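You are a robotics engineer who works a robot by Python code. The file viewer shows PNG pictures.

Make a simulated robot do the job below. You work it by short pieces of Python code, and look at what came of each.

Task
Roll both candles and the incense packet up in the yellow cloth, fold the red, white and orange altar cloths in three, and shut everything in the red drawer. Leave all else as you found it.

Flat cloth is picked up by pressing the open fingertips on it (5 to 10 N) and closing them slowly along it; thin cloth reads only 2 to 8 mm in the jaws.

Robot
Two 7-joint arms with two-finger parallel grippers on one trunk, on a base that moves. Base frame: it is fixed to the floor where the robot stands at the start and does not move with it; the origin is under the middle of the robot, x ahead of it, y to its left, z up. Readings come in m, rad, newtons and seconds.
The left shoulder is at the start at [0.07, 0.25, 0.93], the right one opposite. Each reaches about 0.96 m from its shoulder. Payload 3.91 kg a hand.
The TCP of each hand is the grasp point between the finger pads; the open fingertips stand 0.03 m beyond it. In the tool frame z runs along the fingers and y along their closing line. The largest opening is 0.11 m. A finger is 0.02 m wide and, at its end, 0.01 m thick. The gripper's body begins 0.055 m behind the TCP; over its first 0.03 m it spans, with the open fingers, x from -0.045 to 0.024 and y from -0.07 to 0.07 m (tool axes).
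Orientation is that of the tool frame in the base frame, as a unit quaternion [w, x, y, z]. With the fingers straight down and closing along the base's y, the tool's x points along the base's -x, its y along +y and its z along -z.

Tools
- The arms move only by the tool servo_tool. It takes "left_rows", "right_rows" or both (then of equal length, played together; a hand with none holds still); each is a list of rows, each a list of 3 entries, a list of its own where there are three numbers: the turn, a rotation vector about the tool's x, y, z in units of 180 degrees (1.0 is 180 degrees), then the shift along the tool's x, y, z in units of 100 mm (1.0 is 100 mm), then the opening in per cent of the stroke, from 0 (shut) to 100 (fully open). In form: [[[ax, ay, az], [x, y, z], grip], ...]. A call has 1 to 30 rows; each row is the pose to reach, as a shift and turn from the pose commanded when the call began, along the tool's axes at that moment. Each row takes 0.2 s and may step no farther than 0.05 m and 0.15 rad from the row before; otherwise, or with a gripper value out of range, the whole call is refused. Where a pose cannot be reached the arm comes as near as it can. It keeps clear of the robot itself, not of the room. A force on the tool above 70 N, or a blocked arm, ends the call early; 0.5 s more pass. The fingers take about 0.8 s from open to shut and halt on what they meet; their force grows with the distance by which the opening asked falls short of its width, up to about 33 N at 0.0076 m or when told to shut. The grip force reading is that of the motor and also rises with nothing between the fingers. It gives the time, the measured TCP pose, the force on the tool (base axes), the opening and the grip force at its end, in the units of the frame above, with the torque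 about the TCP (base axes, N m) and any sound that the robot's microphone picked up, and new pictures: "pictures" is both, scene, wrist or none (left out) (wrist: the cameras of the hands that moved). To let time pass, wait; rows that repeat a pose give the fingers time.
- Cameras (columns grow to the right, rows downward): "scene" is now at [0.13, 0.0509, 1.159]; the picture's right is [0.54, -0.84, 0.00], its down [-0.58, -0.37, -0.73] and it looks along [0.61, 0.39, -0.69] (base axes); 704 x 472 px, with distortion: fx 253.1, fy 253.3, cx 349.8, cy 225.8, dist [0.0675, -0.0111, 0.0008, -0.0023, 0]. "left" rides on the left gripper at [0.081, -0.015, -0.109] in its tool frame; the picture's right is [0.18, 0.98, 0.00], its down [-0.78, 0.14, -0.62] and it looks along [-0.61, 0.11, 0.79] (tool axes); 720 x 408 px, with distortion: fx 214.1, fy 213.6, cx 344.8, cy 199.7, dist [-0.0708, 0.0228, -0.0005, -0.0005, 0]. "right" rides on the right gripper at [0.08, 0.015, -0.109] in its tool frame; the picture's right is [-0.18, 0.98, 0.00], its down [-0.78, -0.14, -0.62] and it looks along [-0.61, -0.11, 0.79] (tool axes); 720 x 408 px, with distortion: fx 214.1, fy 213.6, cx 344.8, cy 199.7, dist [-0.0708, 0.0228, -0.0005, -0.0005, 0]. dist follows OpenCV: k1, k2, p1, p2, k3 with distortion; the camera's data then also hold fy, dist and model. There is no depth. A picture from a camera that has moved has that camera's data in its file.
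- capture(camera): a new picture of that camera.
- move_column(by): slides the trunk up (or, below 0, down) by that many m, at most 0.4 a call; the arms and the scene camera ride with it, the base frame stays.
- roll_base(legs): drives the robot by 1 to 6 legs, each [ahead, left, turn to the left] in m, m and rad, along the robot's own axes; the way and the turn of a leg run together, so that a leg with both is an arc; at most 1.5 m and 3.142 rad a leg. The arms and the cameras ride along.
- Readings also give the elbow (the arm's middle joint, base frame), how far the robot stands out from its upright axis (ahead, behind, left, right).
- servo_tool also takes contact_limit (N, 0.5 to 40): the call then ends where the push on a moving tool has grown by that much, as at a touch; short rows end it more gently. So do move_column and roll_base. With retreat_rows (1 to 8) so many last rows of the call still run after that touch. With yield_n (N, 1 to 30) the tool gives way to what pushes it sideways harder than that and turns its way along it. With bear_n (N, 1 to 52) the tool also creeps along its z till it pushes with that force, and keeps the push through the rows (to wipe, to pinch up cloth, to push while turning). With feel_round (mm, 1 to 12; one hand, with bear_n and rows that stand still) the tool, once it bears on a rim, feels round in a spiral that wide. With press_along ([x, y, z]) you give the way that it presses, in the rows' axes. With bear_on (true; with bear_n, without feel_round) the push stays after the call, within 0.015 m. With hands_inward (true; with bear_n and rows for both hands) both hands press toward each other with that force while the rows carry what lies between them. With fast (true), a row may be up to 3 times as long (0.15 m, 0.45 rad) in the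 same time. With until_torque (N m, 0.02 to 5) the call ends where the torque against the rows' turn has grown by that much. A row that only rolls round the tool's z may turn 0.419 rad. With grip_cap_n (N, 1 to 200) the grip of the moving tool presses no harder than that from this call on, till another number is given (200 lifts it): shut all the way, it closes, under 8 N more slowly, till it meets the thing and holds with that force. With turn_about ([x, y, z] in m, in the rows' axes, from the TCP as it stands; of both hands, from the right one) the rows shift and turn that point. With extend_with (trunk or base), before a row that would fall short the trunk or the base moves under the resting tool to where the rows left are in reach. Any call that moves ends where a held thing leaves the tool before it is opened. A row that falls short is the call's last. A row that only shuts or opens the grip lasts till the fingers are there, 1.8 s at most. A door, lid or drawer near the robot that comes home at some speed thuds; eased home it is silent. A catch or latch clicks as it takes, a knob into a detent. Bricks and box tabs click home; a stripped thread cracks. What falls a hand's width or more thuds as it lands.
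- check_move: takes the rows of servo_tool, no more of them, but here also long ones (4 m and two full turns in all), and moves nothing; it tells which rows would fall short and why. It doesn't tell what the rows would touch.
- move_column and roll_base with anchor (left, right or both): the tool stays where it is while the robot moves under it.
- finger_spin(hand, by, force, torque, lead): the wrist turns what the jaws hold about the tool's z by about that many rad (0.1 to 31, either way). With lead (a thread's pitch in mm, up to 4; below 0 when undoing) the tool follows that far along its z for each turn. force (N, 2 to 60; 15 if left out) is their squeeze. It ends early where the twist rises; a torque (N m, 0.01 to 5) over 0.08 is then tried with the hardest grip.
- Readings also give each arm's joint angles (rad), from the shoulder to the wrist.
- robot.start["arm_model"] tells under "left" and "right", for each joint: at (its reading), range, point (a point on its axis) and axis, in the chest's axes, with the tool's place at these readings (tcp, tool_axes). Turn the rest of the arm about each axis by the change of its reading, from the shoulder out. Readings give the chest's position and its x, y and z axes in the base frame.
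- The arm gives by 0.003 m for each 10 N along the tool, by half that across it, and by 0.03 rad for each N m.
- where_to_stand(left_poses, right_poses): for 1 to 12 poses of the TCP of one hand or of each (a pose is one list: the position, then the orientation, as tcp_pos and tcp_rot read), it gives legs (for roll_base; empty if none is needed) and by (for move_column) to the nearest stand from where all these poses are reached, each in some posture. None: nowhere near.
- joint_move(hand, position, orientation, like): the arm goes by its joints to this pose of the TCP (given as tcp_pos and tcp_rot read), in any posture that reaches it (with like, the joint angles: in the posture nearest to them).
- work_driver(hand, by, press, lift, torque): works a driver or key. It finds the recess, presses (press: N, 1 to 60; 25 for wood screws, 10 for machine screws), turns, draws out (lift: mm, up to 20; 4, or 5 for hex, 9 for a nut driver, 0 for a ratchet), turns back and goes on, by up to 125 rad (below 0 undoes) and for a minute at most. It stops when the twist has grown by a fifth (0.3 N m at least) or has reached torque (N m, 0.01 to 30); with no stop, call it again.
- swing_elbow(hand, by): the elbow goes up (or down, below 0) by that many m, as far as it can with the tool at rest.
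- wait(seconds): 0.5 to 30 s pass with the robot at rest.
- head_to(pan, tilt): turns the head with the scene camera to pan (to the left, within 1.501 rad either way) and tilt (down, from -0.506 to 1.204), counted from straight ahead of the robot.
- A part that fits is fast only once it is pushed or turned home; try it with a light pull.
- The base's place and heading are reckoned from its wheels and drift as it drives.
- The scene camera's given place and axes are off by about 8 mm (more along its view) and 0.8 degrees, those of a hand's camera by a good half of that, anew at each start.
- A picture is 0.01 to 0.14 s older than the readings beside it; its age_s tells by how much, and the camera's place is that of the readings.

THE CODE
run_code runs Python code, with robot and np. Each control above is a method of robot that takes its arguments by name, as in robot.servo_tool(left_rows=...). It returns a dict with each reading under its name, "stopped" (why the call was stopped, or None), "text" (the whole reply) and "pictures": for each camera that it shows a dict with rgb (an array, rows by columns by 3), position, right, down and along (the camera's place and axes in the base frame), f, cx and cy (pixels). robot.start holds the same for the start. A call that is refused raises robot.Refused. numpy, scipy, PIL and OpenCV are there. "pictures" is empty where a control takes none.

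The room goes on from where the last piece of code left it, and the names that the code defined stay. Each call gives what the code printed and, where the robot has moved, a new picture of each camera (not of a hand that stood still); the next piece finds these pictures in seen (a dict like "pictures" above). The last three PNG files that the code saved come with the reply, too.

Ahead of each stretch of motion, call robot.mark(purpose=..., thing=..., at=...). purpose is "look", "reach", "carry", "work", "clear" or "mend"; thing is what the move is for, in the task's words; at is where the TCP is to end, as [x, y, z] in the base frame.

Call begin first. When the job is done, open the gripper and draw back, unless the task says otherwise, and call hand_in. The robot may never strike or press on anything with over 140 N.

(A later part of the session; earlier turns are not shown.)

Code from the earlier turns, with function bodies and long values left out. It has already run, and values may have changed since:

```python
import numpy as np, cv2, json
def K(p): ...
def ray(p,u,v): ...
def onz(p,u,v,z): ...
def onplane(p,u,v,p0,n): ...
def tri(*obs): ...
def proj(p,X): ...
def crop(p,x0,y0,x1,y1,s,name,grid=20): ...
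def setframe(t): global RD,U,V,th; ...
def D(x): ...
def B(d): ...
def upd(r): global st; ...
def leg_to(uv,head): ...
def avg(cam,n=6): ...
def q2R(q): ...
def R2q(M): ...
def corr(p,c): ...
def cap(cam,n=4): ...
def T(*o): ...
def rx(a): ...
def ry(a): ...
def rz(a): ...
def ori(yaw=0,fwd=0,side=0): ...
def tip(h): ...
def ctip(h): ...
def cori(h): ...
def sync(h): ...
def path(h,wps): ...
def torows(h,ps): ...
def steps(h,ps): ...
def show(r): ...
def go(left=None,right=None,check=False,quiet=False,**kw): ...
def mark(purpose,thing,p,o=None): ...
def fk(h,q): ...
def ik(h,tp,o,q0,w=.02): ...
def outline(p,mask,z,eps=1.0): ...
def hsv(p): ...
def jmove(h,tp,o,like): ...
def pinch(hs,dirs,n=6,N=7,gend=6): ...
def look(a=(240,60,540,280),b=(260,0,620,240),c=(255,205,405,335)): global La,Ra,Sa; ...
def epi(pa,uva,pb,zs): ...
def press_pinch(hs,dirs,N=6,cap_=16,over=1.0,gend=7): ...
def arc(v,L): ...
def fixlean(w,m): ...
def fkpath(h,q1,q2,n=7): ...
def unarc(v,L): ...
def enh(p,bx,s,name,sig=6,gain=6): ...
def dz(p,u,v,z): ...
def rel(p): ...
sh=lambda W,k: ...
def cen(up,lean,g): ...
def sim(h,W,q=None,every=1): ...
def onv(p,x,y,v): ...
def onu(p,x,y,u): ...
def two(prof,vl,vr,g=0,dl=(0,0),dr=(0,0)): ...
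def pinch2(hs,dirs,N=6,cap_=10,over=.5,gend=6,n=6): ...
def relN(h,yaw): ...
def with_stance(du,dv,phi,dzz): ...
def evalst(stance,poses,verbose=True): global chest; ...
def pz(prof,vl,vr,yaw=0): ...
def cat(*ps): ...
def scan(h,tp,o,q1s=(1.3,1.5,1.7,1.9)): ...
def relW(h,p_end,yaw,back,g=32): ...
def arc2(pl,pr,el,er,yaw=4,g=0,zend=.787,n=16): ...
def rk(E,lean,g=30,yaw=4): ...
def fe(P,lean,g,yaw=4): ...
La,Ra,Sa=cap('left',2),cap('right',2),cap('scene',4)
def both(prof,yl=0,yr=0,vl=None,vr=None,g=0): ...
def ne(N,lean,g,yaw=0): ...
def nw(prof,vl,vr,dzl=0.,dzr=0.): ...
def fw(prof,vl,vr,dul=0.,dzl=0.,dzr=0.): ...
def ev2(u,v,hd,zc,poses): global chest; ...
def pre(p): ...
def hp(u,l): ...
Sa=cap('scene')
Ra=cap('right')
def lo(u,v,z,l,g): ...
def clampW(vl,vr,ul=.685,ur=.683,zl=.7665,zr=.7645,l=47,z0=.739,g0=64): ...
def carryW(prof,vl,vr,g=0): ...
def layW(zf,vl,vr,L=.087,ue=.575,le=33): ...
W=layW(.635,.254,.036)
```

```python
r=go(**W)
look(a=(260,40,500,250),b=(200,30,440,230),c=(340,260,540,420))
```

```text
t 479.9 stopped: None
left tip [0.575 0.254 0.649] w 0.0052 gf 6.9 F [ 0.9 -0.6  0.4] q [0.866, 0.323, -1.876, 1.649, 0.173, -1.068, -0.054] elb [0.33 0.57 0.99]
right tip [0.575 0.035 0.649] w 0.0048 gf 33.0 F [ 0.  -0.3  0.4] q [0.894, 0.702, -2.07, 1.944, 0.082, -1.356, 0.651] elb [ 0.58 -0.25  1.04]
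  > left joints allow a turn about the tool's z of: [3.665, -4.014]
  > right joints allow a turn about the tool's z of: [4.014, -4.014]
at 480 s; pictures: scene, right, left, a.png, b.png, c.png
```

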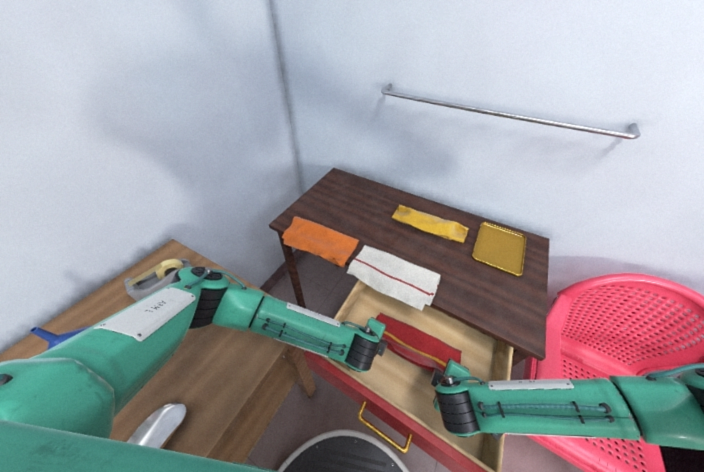

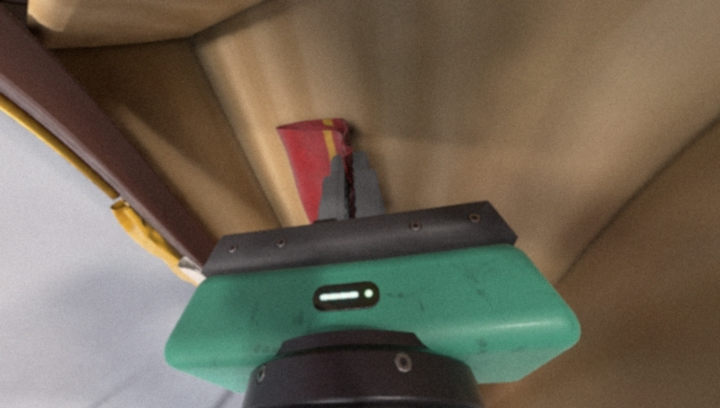

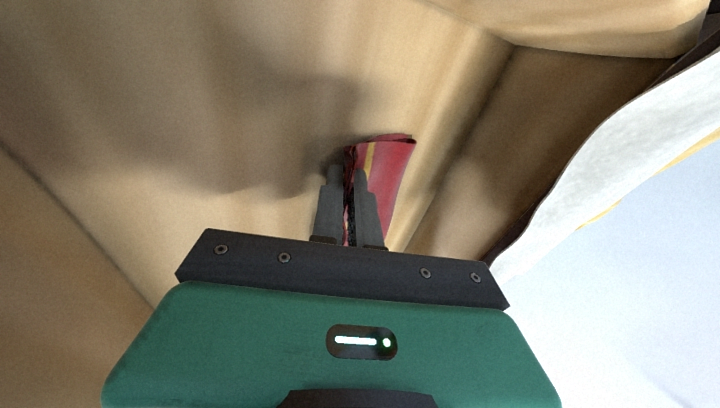

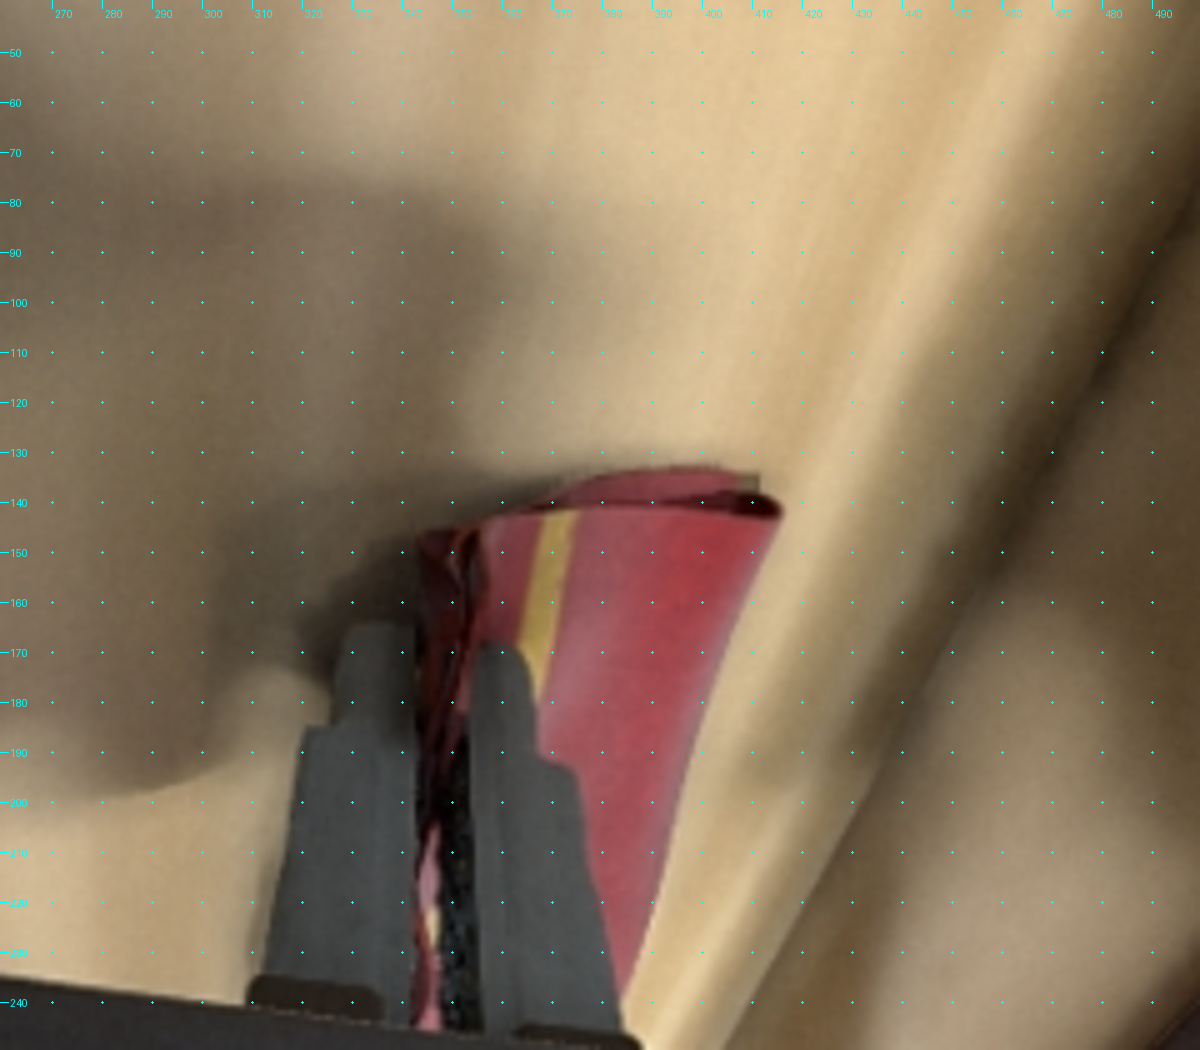

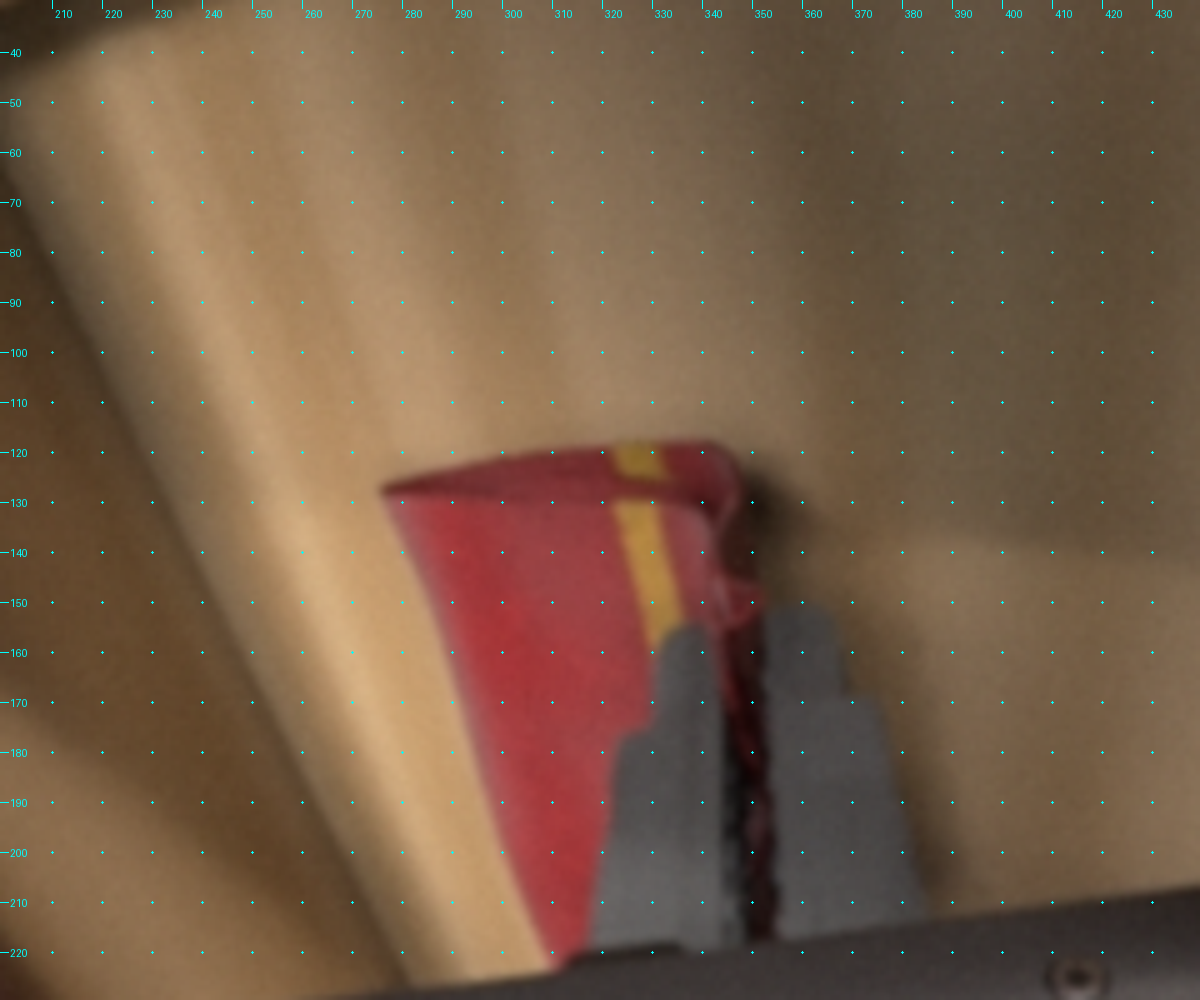

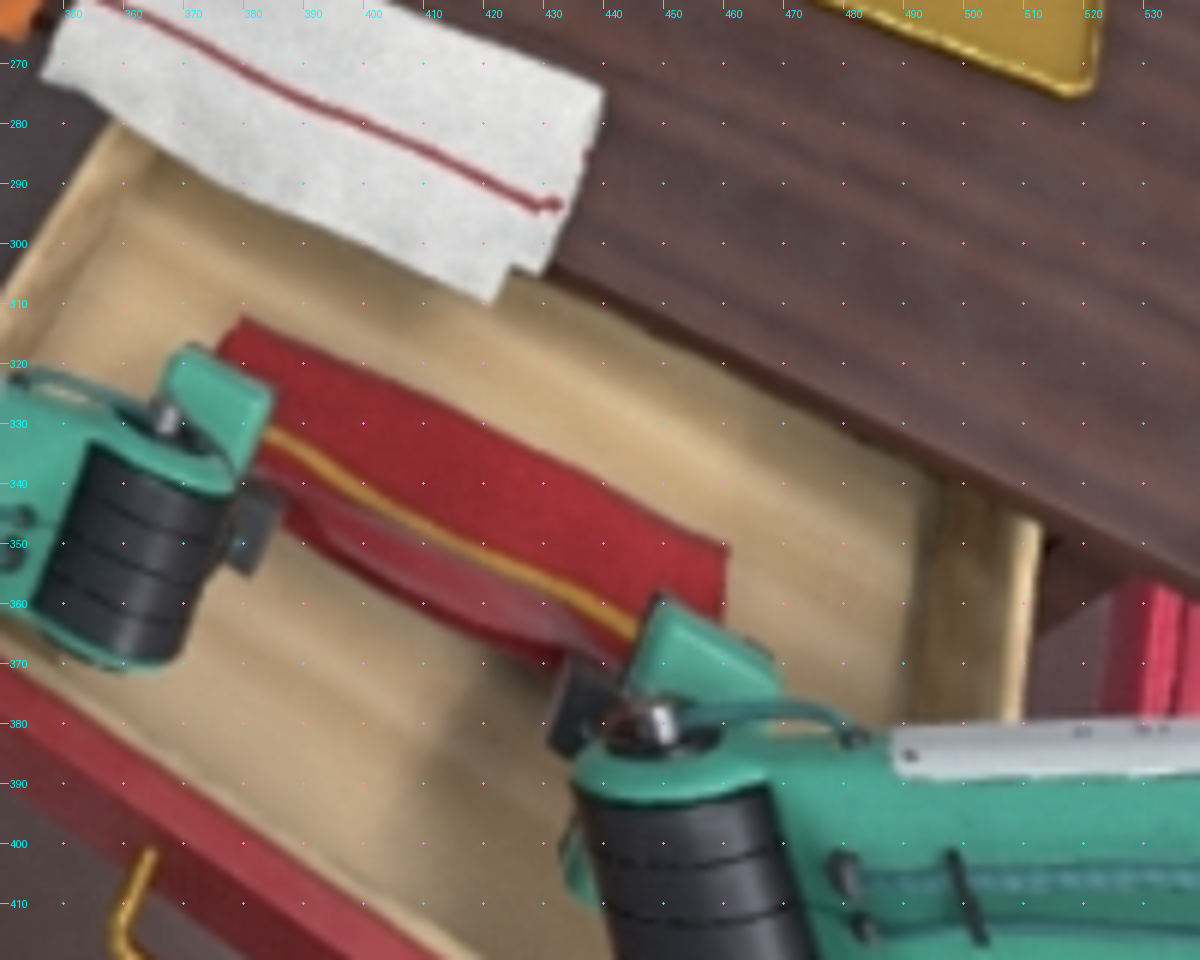

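```python
def relW2(l=33,g=20):
    W={}
    for h,y in(('left',-90),('right',90)):
        p=ctip(h);o=ori(y,l);f=o[:,2];yu=ori(-90,l)[:,1]
        W[h]=[(3,p+yu*.005-f*.006,o,g),(6,p+yu*.005-f*.03,o,g),(9,p+yu*.005-f*.056,o,g+4)]
    return W
W=relW2()
W['left'].append((13,[.555,.275,.765],ori(-90,38),40));W['right'].append((13,[.555,.06,.765],ori(90,38),40))
mark('clear','red cloth',[.555,.275,.765],ori(-90,38))
r=go(**W)
look(a=(260,40,500,250),b=(200,30,440,230),c=(340,260,540,420))
```

```text
t 483.1 stopped: None
left tip [0.556 0.275 0.766] w 0.04 gf 0.0 F [ 0.9 -0.6  0.1] q [0.977, 0.459, -1.845, 2.002, 0.164, -1.267, -0.047] elb [0.32 0.62 1.03]
right tip [0.556 0.059 0.766] w 0.0396 gf 0.1 F [-0.1 -0.7  0. ] q [0.99, 0.7, -2.037, 2.238, 0.113, -1.674, 0.63] elb [ 0.6  -0.24  1.06]
  > left joints allow a turn about the tool's z of: [3.665, -4.363]
  > right joints allow a turn about the tool's z of: [4.014, -4.014]
at 483 s; pictures: scene, right, left, a.png, b.png, c.png
```

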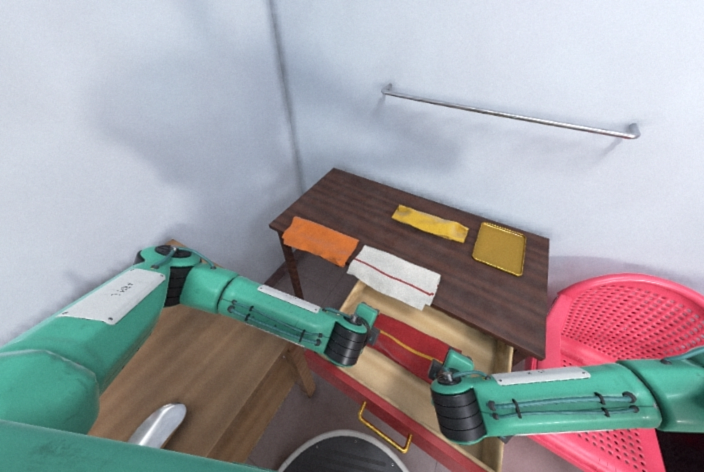

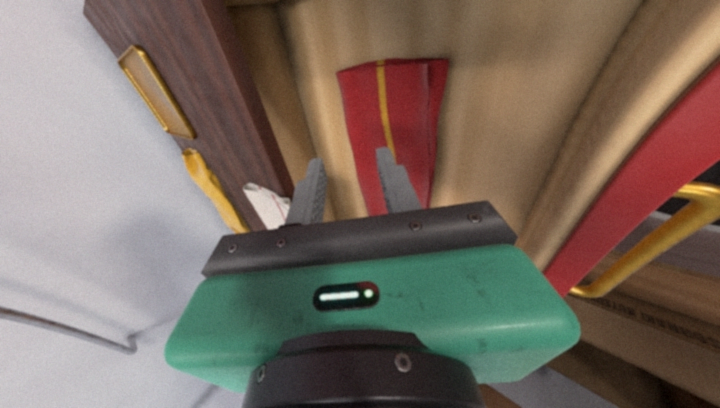

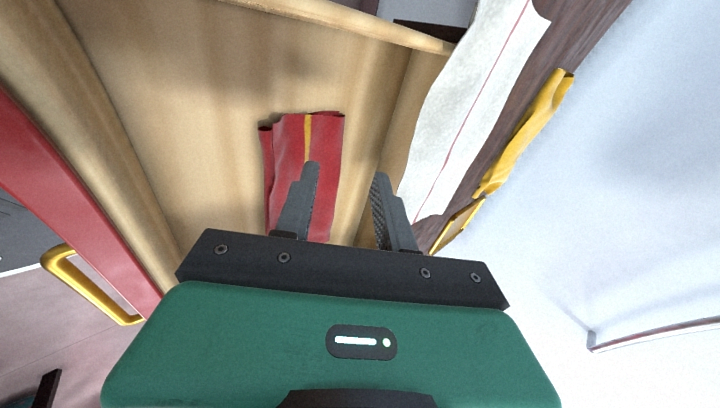

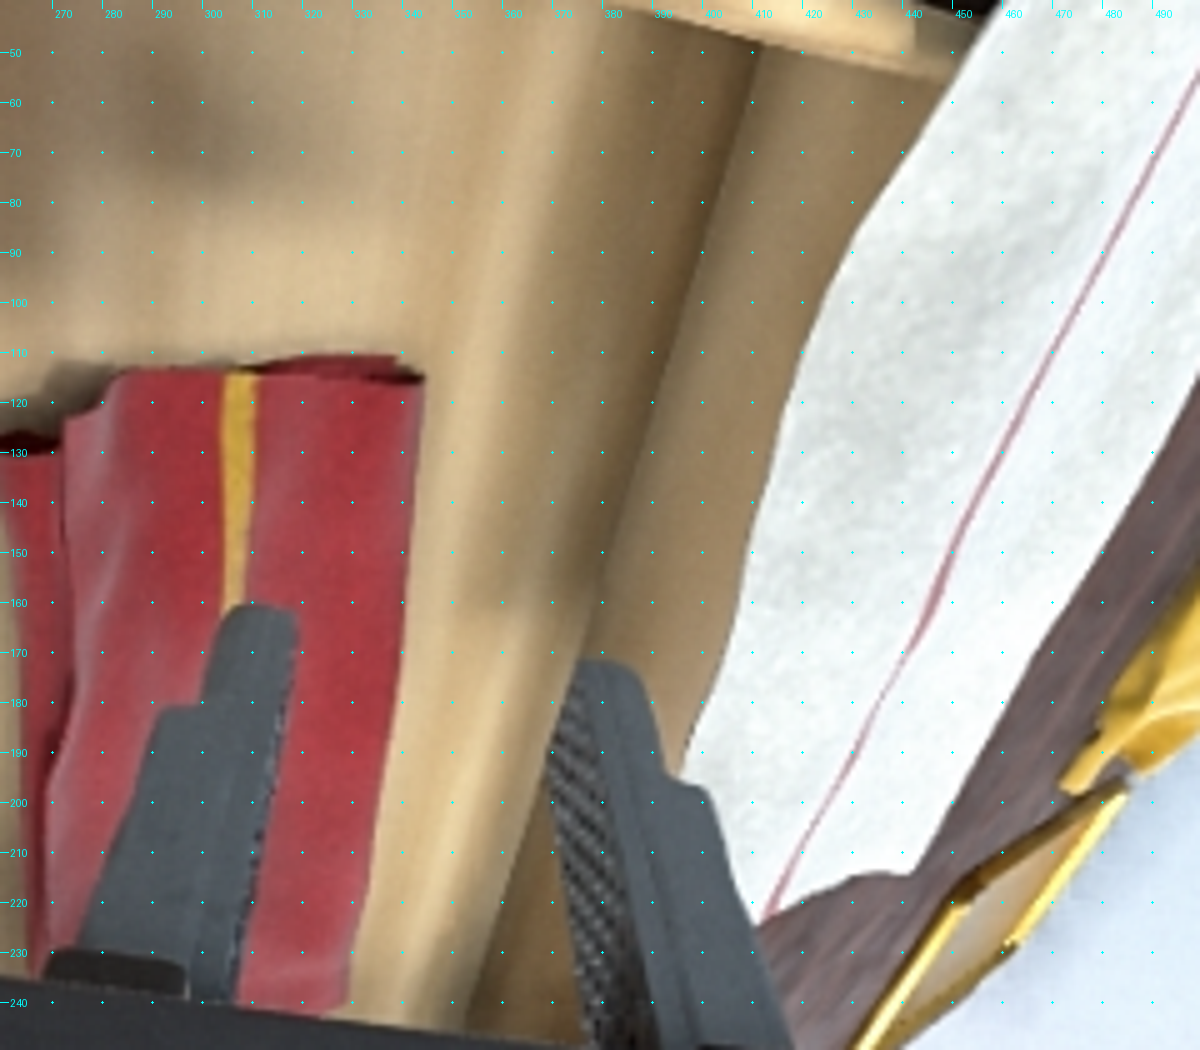

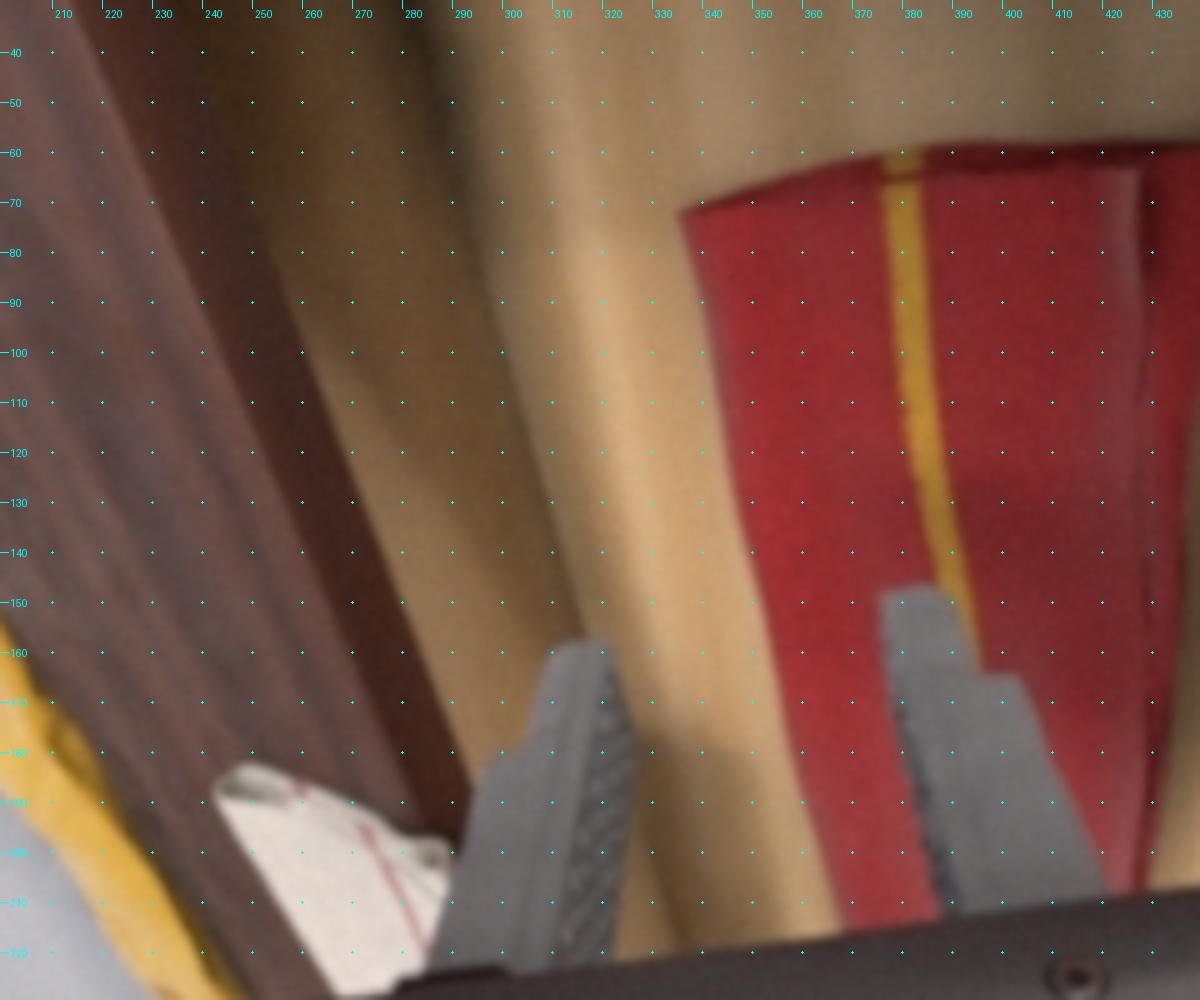

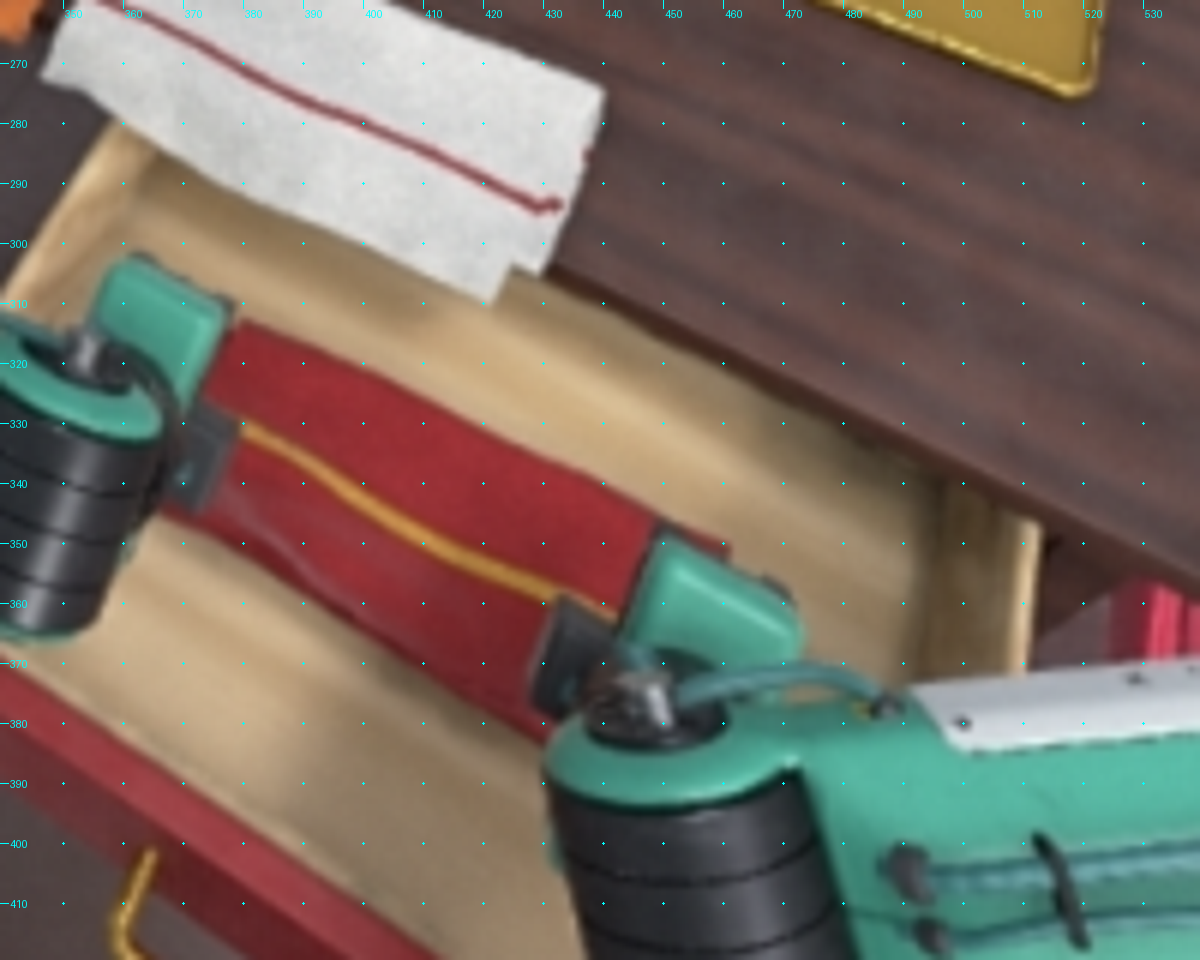

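```python
print('red',dz(La,344,115,.65),dz(La,259,127,.642),dz(Ra,336,72,.648),dz(Ra,448,59,.642),T((La,344,115),(Sa,380,312)),T((Ra,336,72),(Sa,461,351)))
mark('reach','white cloth',[.686,.389,.766],ori(-90,47))
W=dict(left=[(4,[.575,.33,.785],ori(-90,44),56),(9,lo(.605,.389,.741,50,64),ori(-90,50),64)],right=[(4,[.575,.12,.78],ori(90,44),56),(9,lo(.605,.187,.741,50,64),ori(90,50),64)])
for h in W: sim(h,W[h],every=9)
r=go(**W)
look(a=(300,60,500,250),b=(220,50,420,230),c=(330,230,460,330))
```

```text
red [0.645 0.277 0.65 ] [0.538 0.267 0.642] [0.655 0.015 0.648] [0.524 0.014 0.642] (array([0.648, 0.275, 0.645]), [0.0015, 0.0015]) (array([0.659, 0.015, 0.645]), [0.0015, 0.0015])
l 9 [0.626 0.389 0.766] [ 1.     0.654 -1.824  1.863 -0.064 -0.93   0.002] 0.0 elb [0.276 0.673 1.061] wr [0.457 0.389 0.907]
r 9 [0.626 0.187 0.766] [ 1.02   0.391 -1.954  1.899  0.117 -1.725  0.584] 0.0 elb [ 0.615 -0.122  1.037] wr [0.457 0.187 0.907]
t 485.5 stopped: None
left tip [0.626 0.389 0.766] w 0.0651 gf 0.1 F [ 1.  -0.9  0.1] q [1.009, 0.653, -1.831, 1.871, -0.059, -0.939, -0.002] elb [0.28 0.68 1.06]
right tip [0.626 0.187 0.765] w 0.0625 gf 0.1 F [-0.5 -0.8 -0.1] q [1.011, 0.4, -1.944, 1.904, 0.106, -1.731, 0.578] elb [ 0.61 -0.12  1.04]
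  > left joints allow a turn about the tool's z of: [3.665, -4.712]
  > right joints allow a turn about the tool's z of: [3.665, -4.189]
at 486 s; pictures: scene, right, left, a.png, b.png, c.png
```

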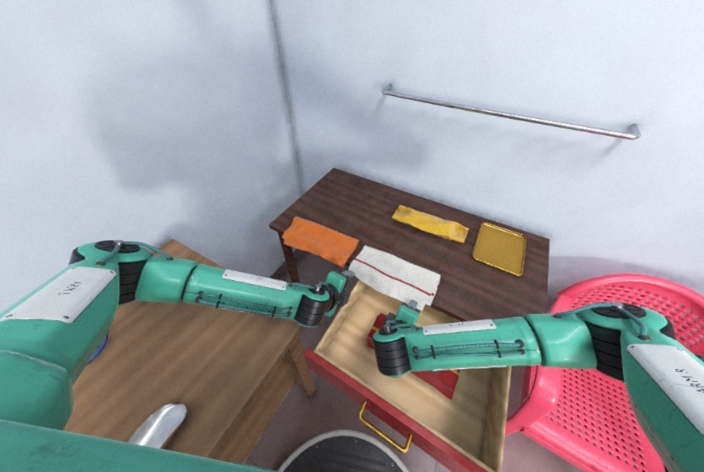

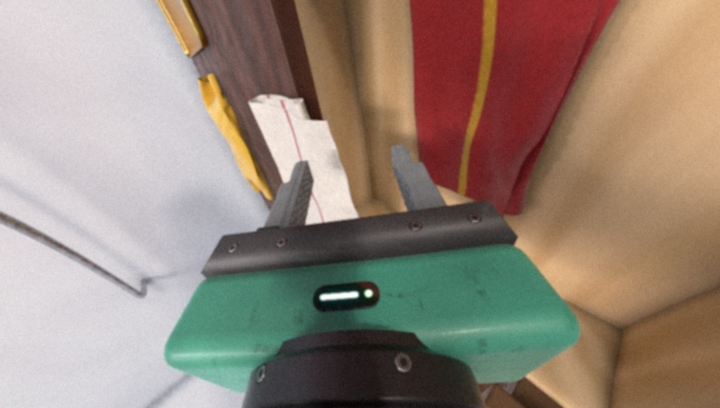

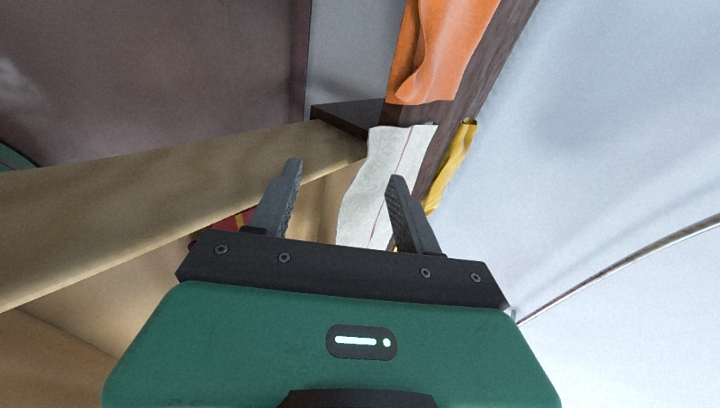

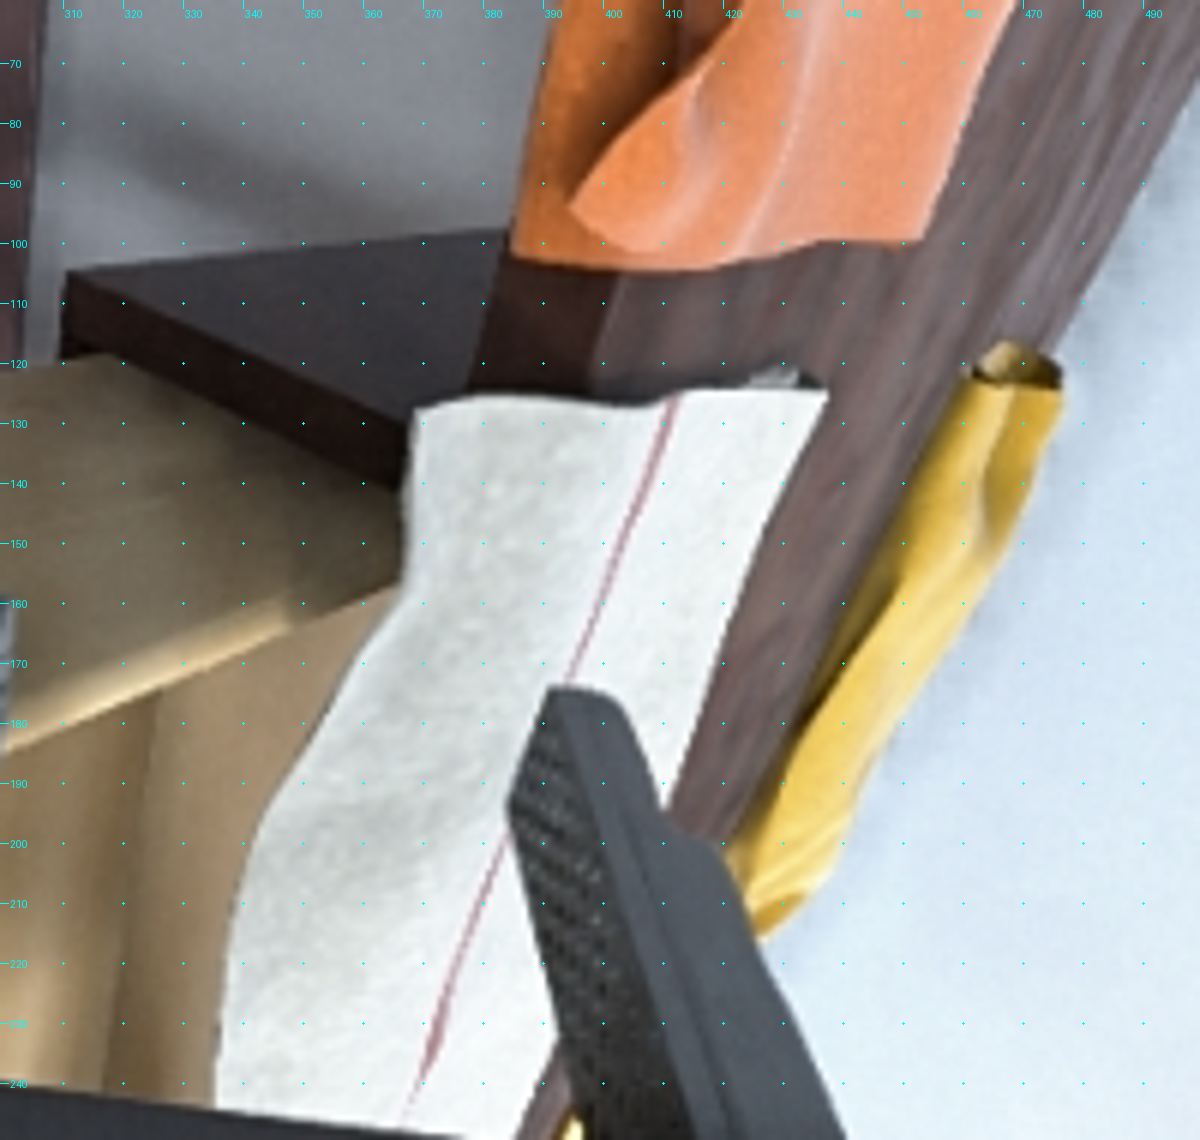

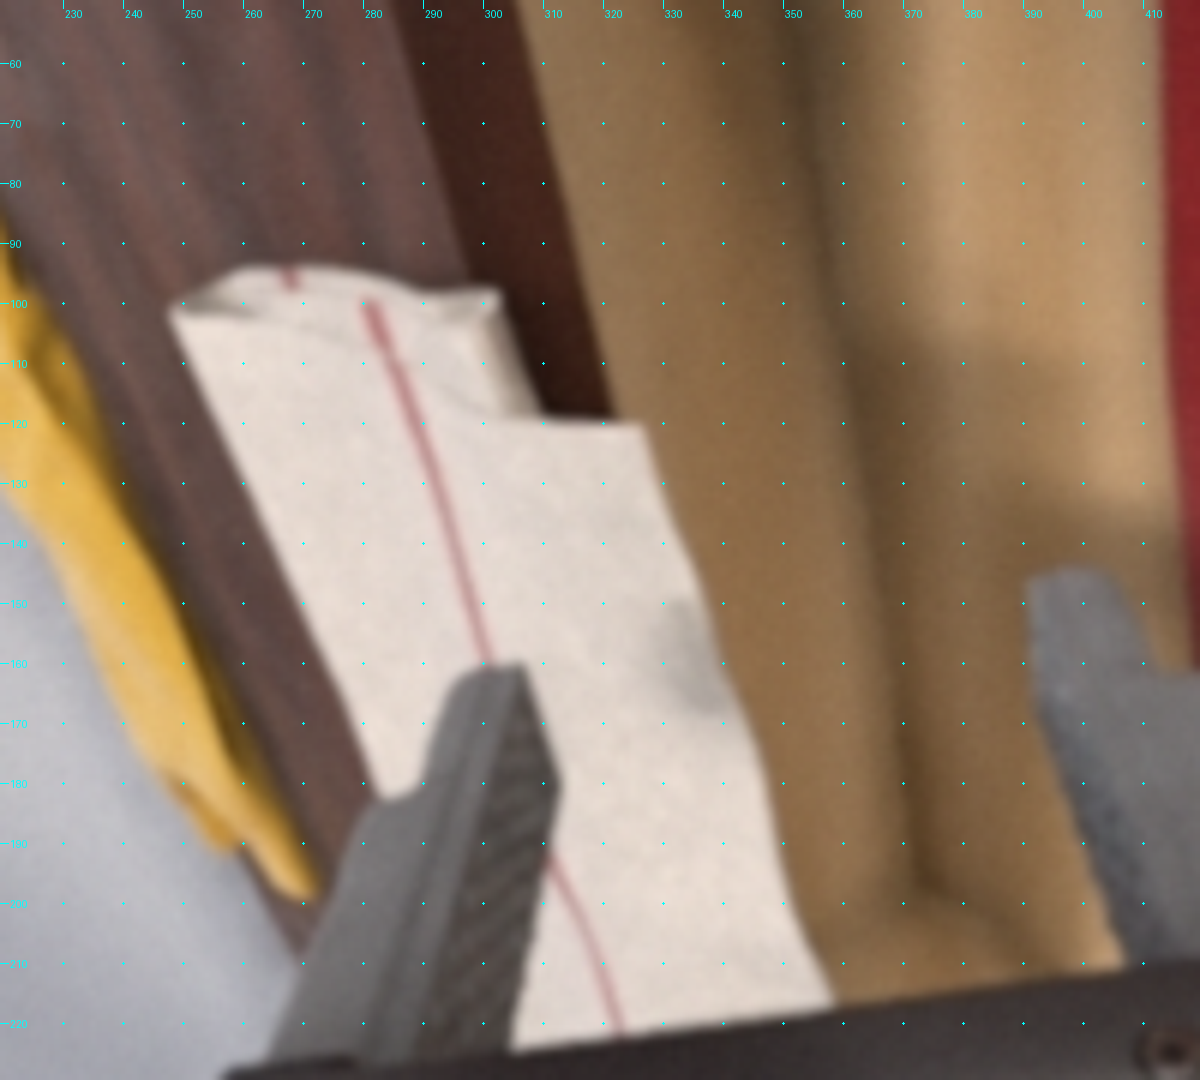

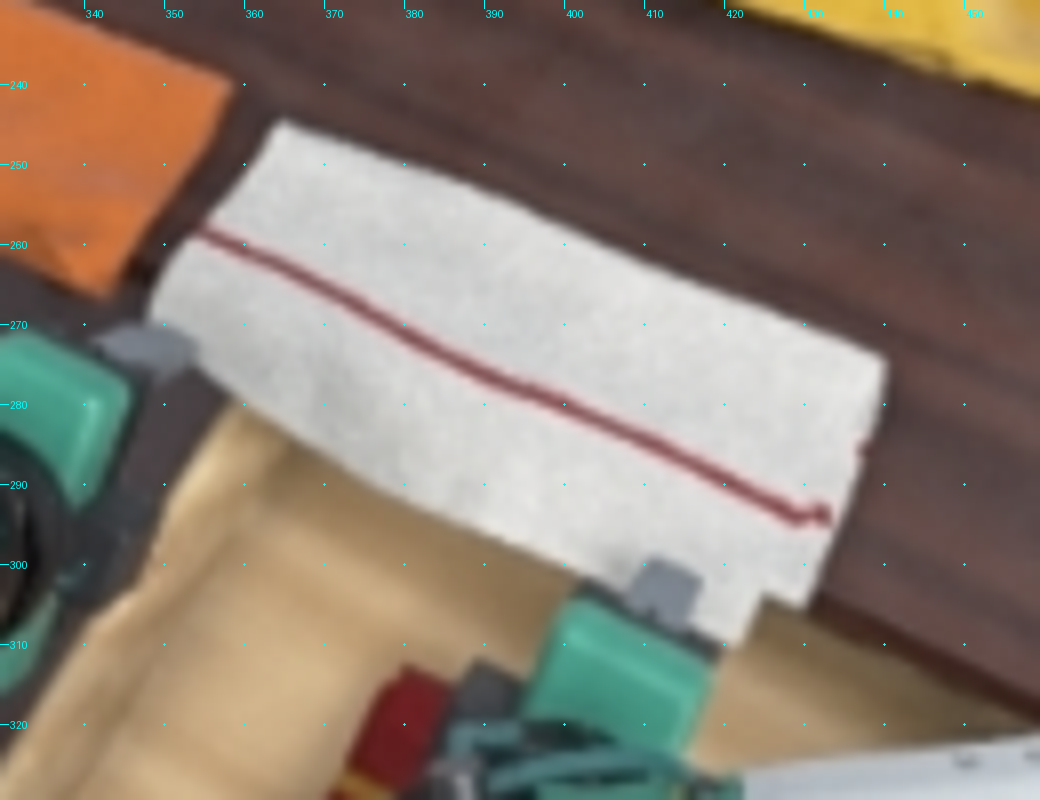

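```python
print('L hem',onv(La,369,128,.413),'apex',onv(La,367,146,.400),'R hem',onv(Ra,326,120,.163),'apex',onv(Ra,302,98,.149),'edge',dz(La,398,115,.76),dz(Ra,295,85,.76))
def clamp1(h,v,u,zt,l,z0,ztop=.788):
    y=-90 if h=='left' else 90;s_=np.sin(np.radians(l));g0=(ztop-z0)/s_*1000;g1=(zt-z0)/s_*1000;o=ori(y,l)
    return [(3,lo(.635,v,z0,l,g0),o,g0),(7,lo(u,v,z0,l,g0),o,g0),(10,lo(u,v,z0,l,g1),o,g1),(14,lo(u,v,zt-.011,l,13),o,13),(16,lo(u,v,zt-.004,l,5),o,0),(18,None,None,0)]
W=dict(left=clamp1('left',.389,.686,.7665,58,.739),right=clamp1('right',.187,.684,.7645,65,.728))
for h in W: sim(h,W[h],every=6)
go(**W,check=True)
```

```text
L hem [0.672 0.413 0.752] apex [0.666 0.4   0.757] R hem [0.66  0.163 0.756] apex [0.703 0.149 0.749] edge [0.703 0.424 0.76 ] [0.689 0.135 0.76 ]
l 6 [0.695 0.389 0.764] [ 0.976  0.557 -1.776  1.664 -0.22  -0.833  0.092] 0.0 elb [0.3   0.648 1.044] wr [0.509 0.389 0.88 ]
l 12 [0.692 0.389 0.756] [ 0.961  0.555 -1.777  1.655 -0.241 -0.829  0.103] 0.0 elb [0.298 0.647 1.039] wr [0.505 0.389 0.872]
l 18 [0.687 0.389 0.765] [ 0.971  0.57  -1.778  1.689 -0.228 -0.846  0.093] 0.0 elb [0.295 0.651 1.044] wr [0.501 0.389 0.881]
r 6 [0.692 0.187 0.758] [ 1.027  0.361 -2.037  1.712 -0.09  -1.711  0.634] 0.0 elb [ 0.615 -0.109  1.037] wr [0.493 0.187 0.851]
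r 12 [0.689 0.187 0.752] [ 1.016  0.355 -2.041  1.699 -0.096 -1.709  0.641] 0.0 elb [ 0.612 -0.108  1.033] wr [0.49  0.187 0.845]
r 18 [0.685 0.187 0.763] [ 1.027  0.361 -2.036  1.735 -0.09  -1.734  0.632] 0.0 elb [ 0.615 -0.109  1.037] wr [0.486 0.187 0.856]
left steps 0.017 0.047
right steps 0.016 0.087
every row is in reach
at 486 s; pictures: scene
```

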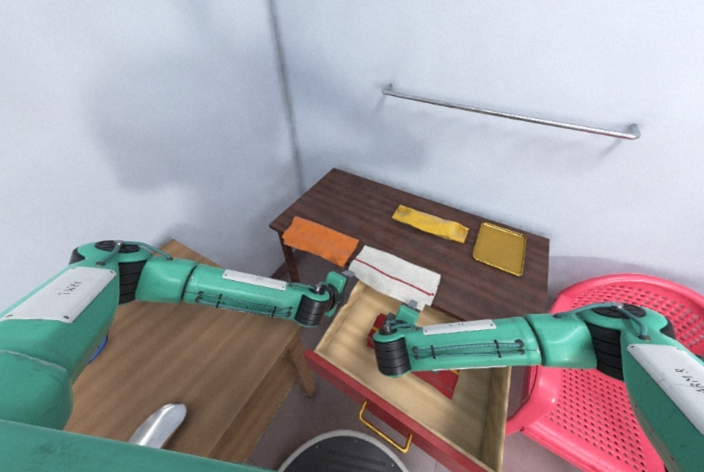

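```python
a=T((Sa,430,305),(Ra,302,98));print(a)
if a[0][0]<.688:
    W=dict(left=clamp1('left',.389,.688,.7665,58,.739),right=clamp1('right',.187,.684,.7645,63,.724))
    r=go(**W,grip_cap_n=200)
    look(a=(280,60,480,250),b=(240,50,440,230),c=(330,230,460,330))
```

```text
(array([0.686, 0.144, 0.759]), [0.0016, 0.0016])
t 489.3 stopped: None
left tip [0.69  0.389 0.767] w 0.0044 gf 33.2 F [ 2.  -1.3  3.7] q [0.974, 0.569, -1.768, 1.695, -0.222, -0.853, 0.079] elb [0.29 0.65 1.04]
right tip [0.687 0.187 0.764] w 0.003 gf 33.0 F [ 0.5 -0.1  6.4] q [1.038, 0.374, -2.025, 1.756, -0.063, -1.721, 0.621] elb [ 0.62 -0.11  1.04]
  > left joints allow a turn about the tool's z of: [3.84, -4.363]
  > right joints allow a turn about the tool's z of: [3.491, -4.014]
at 489 s; pictures: scene, right, left, a.png, b.png, c.png
```

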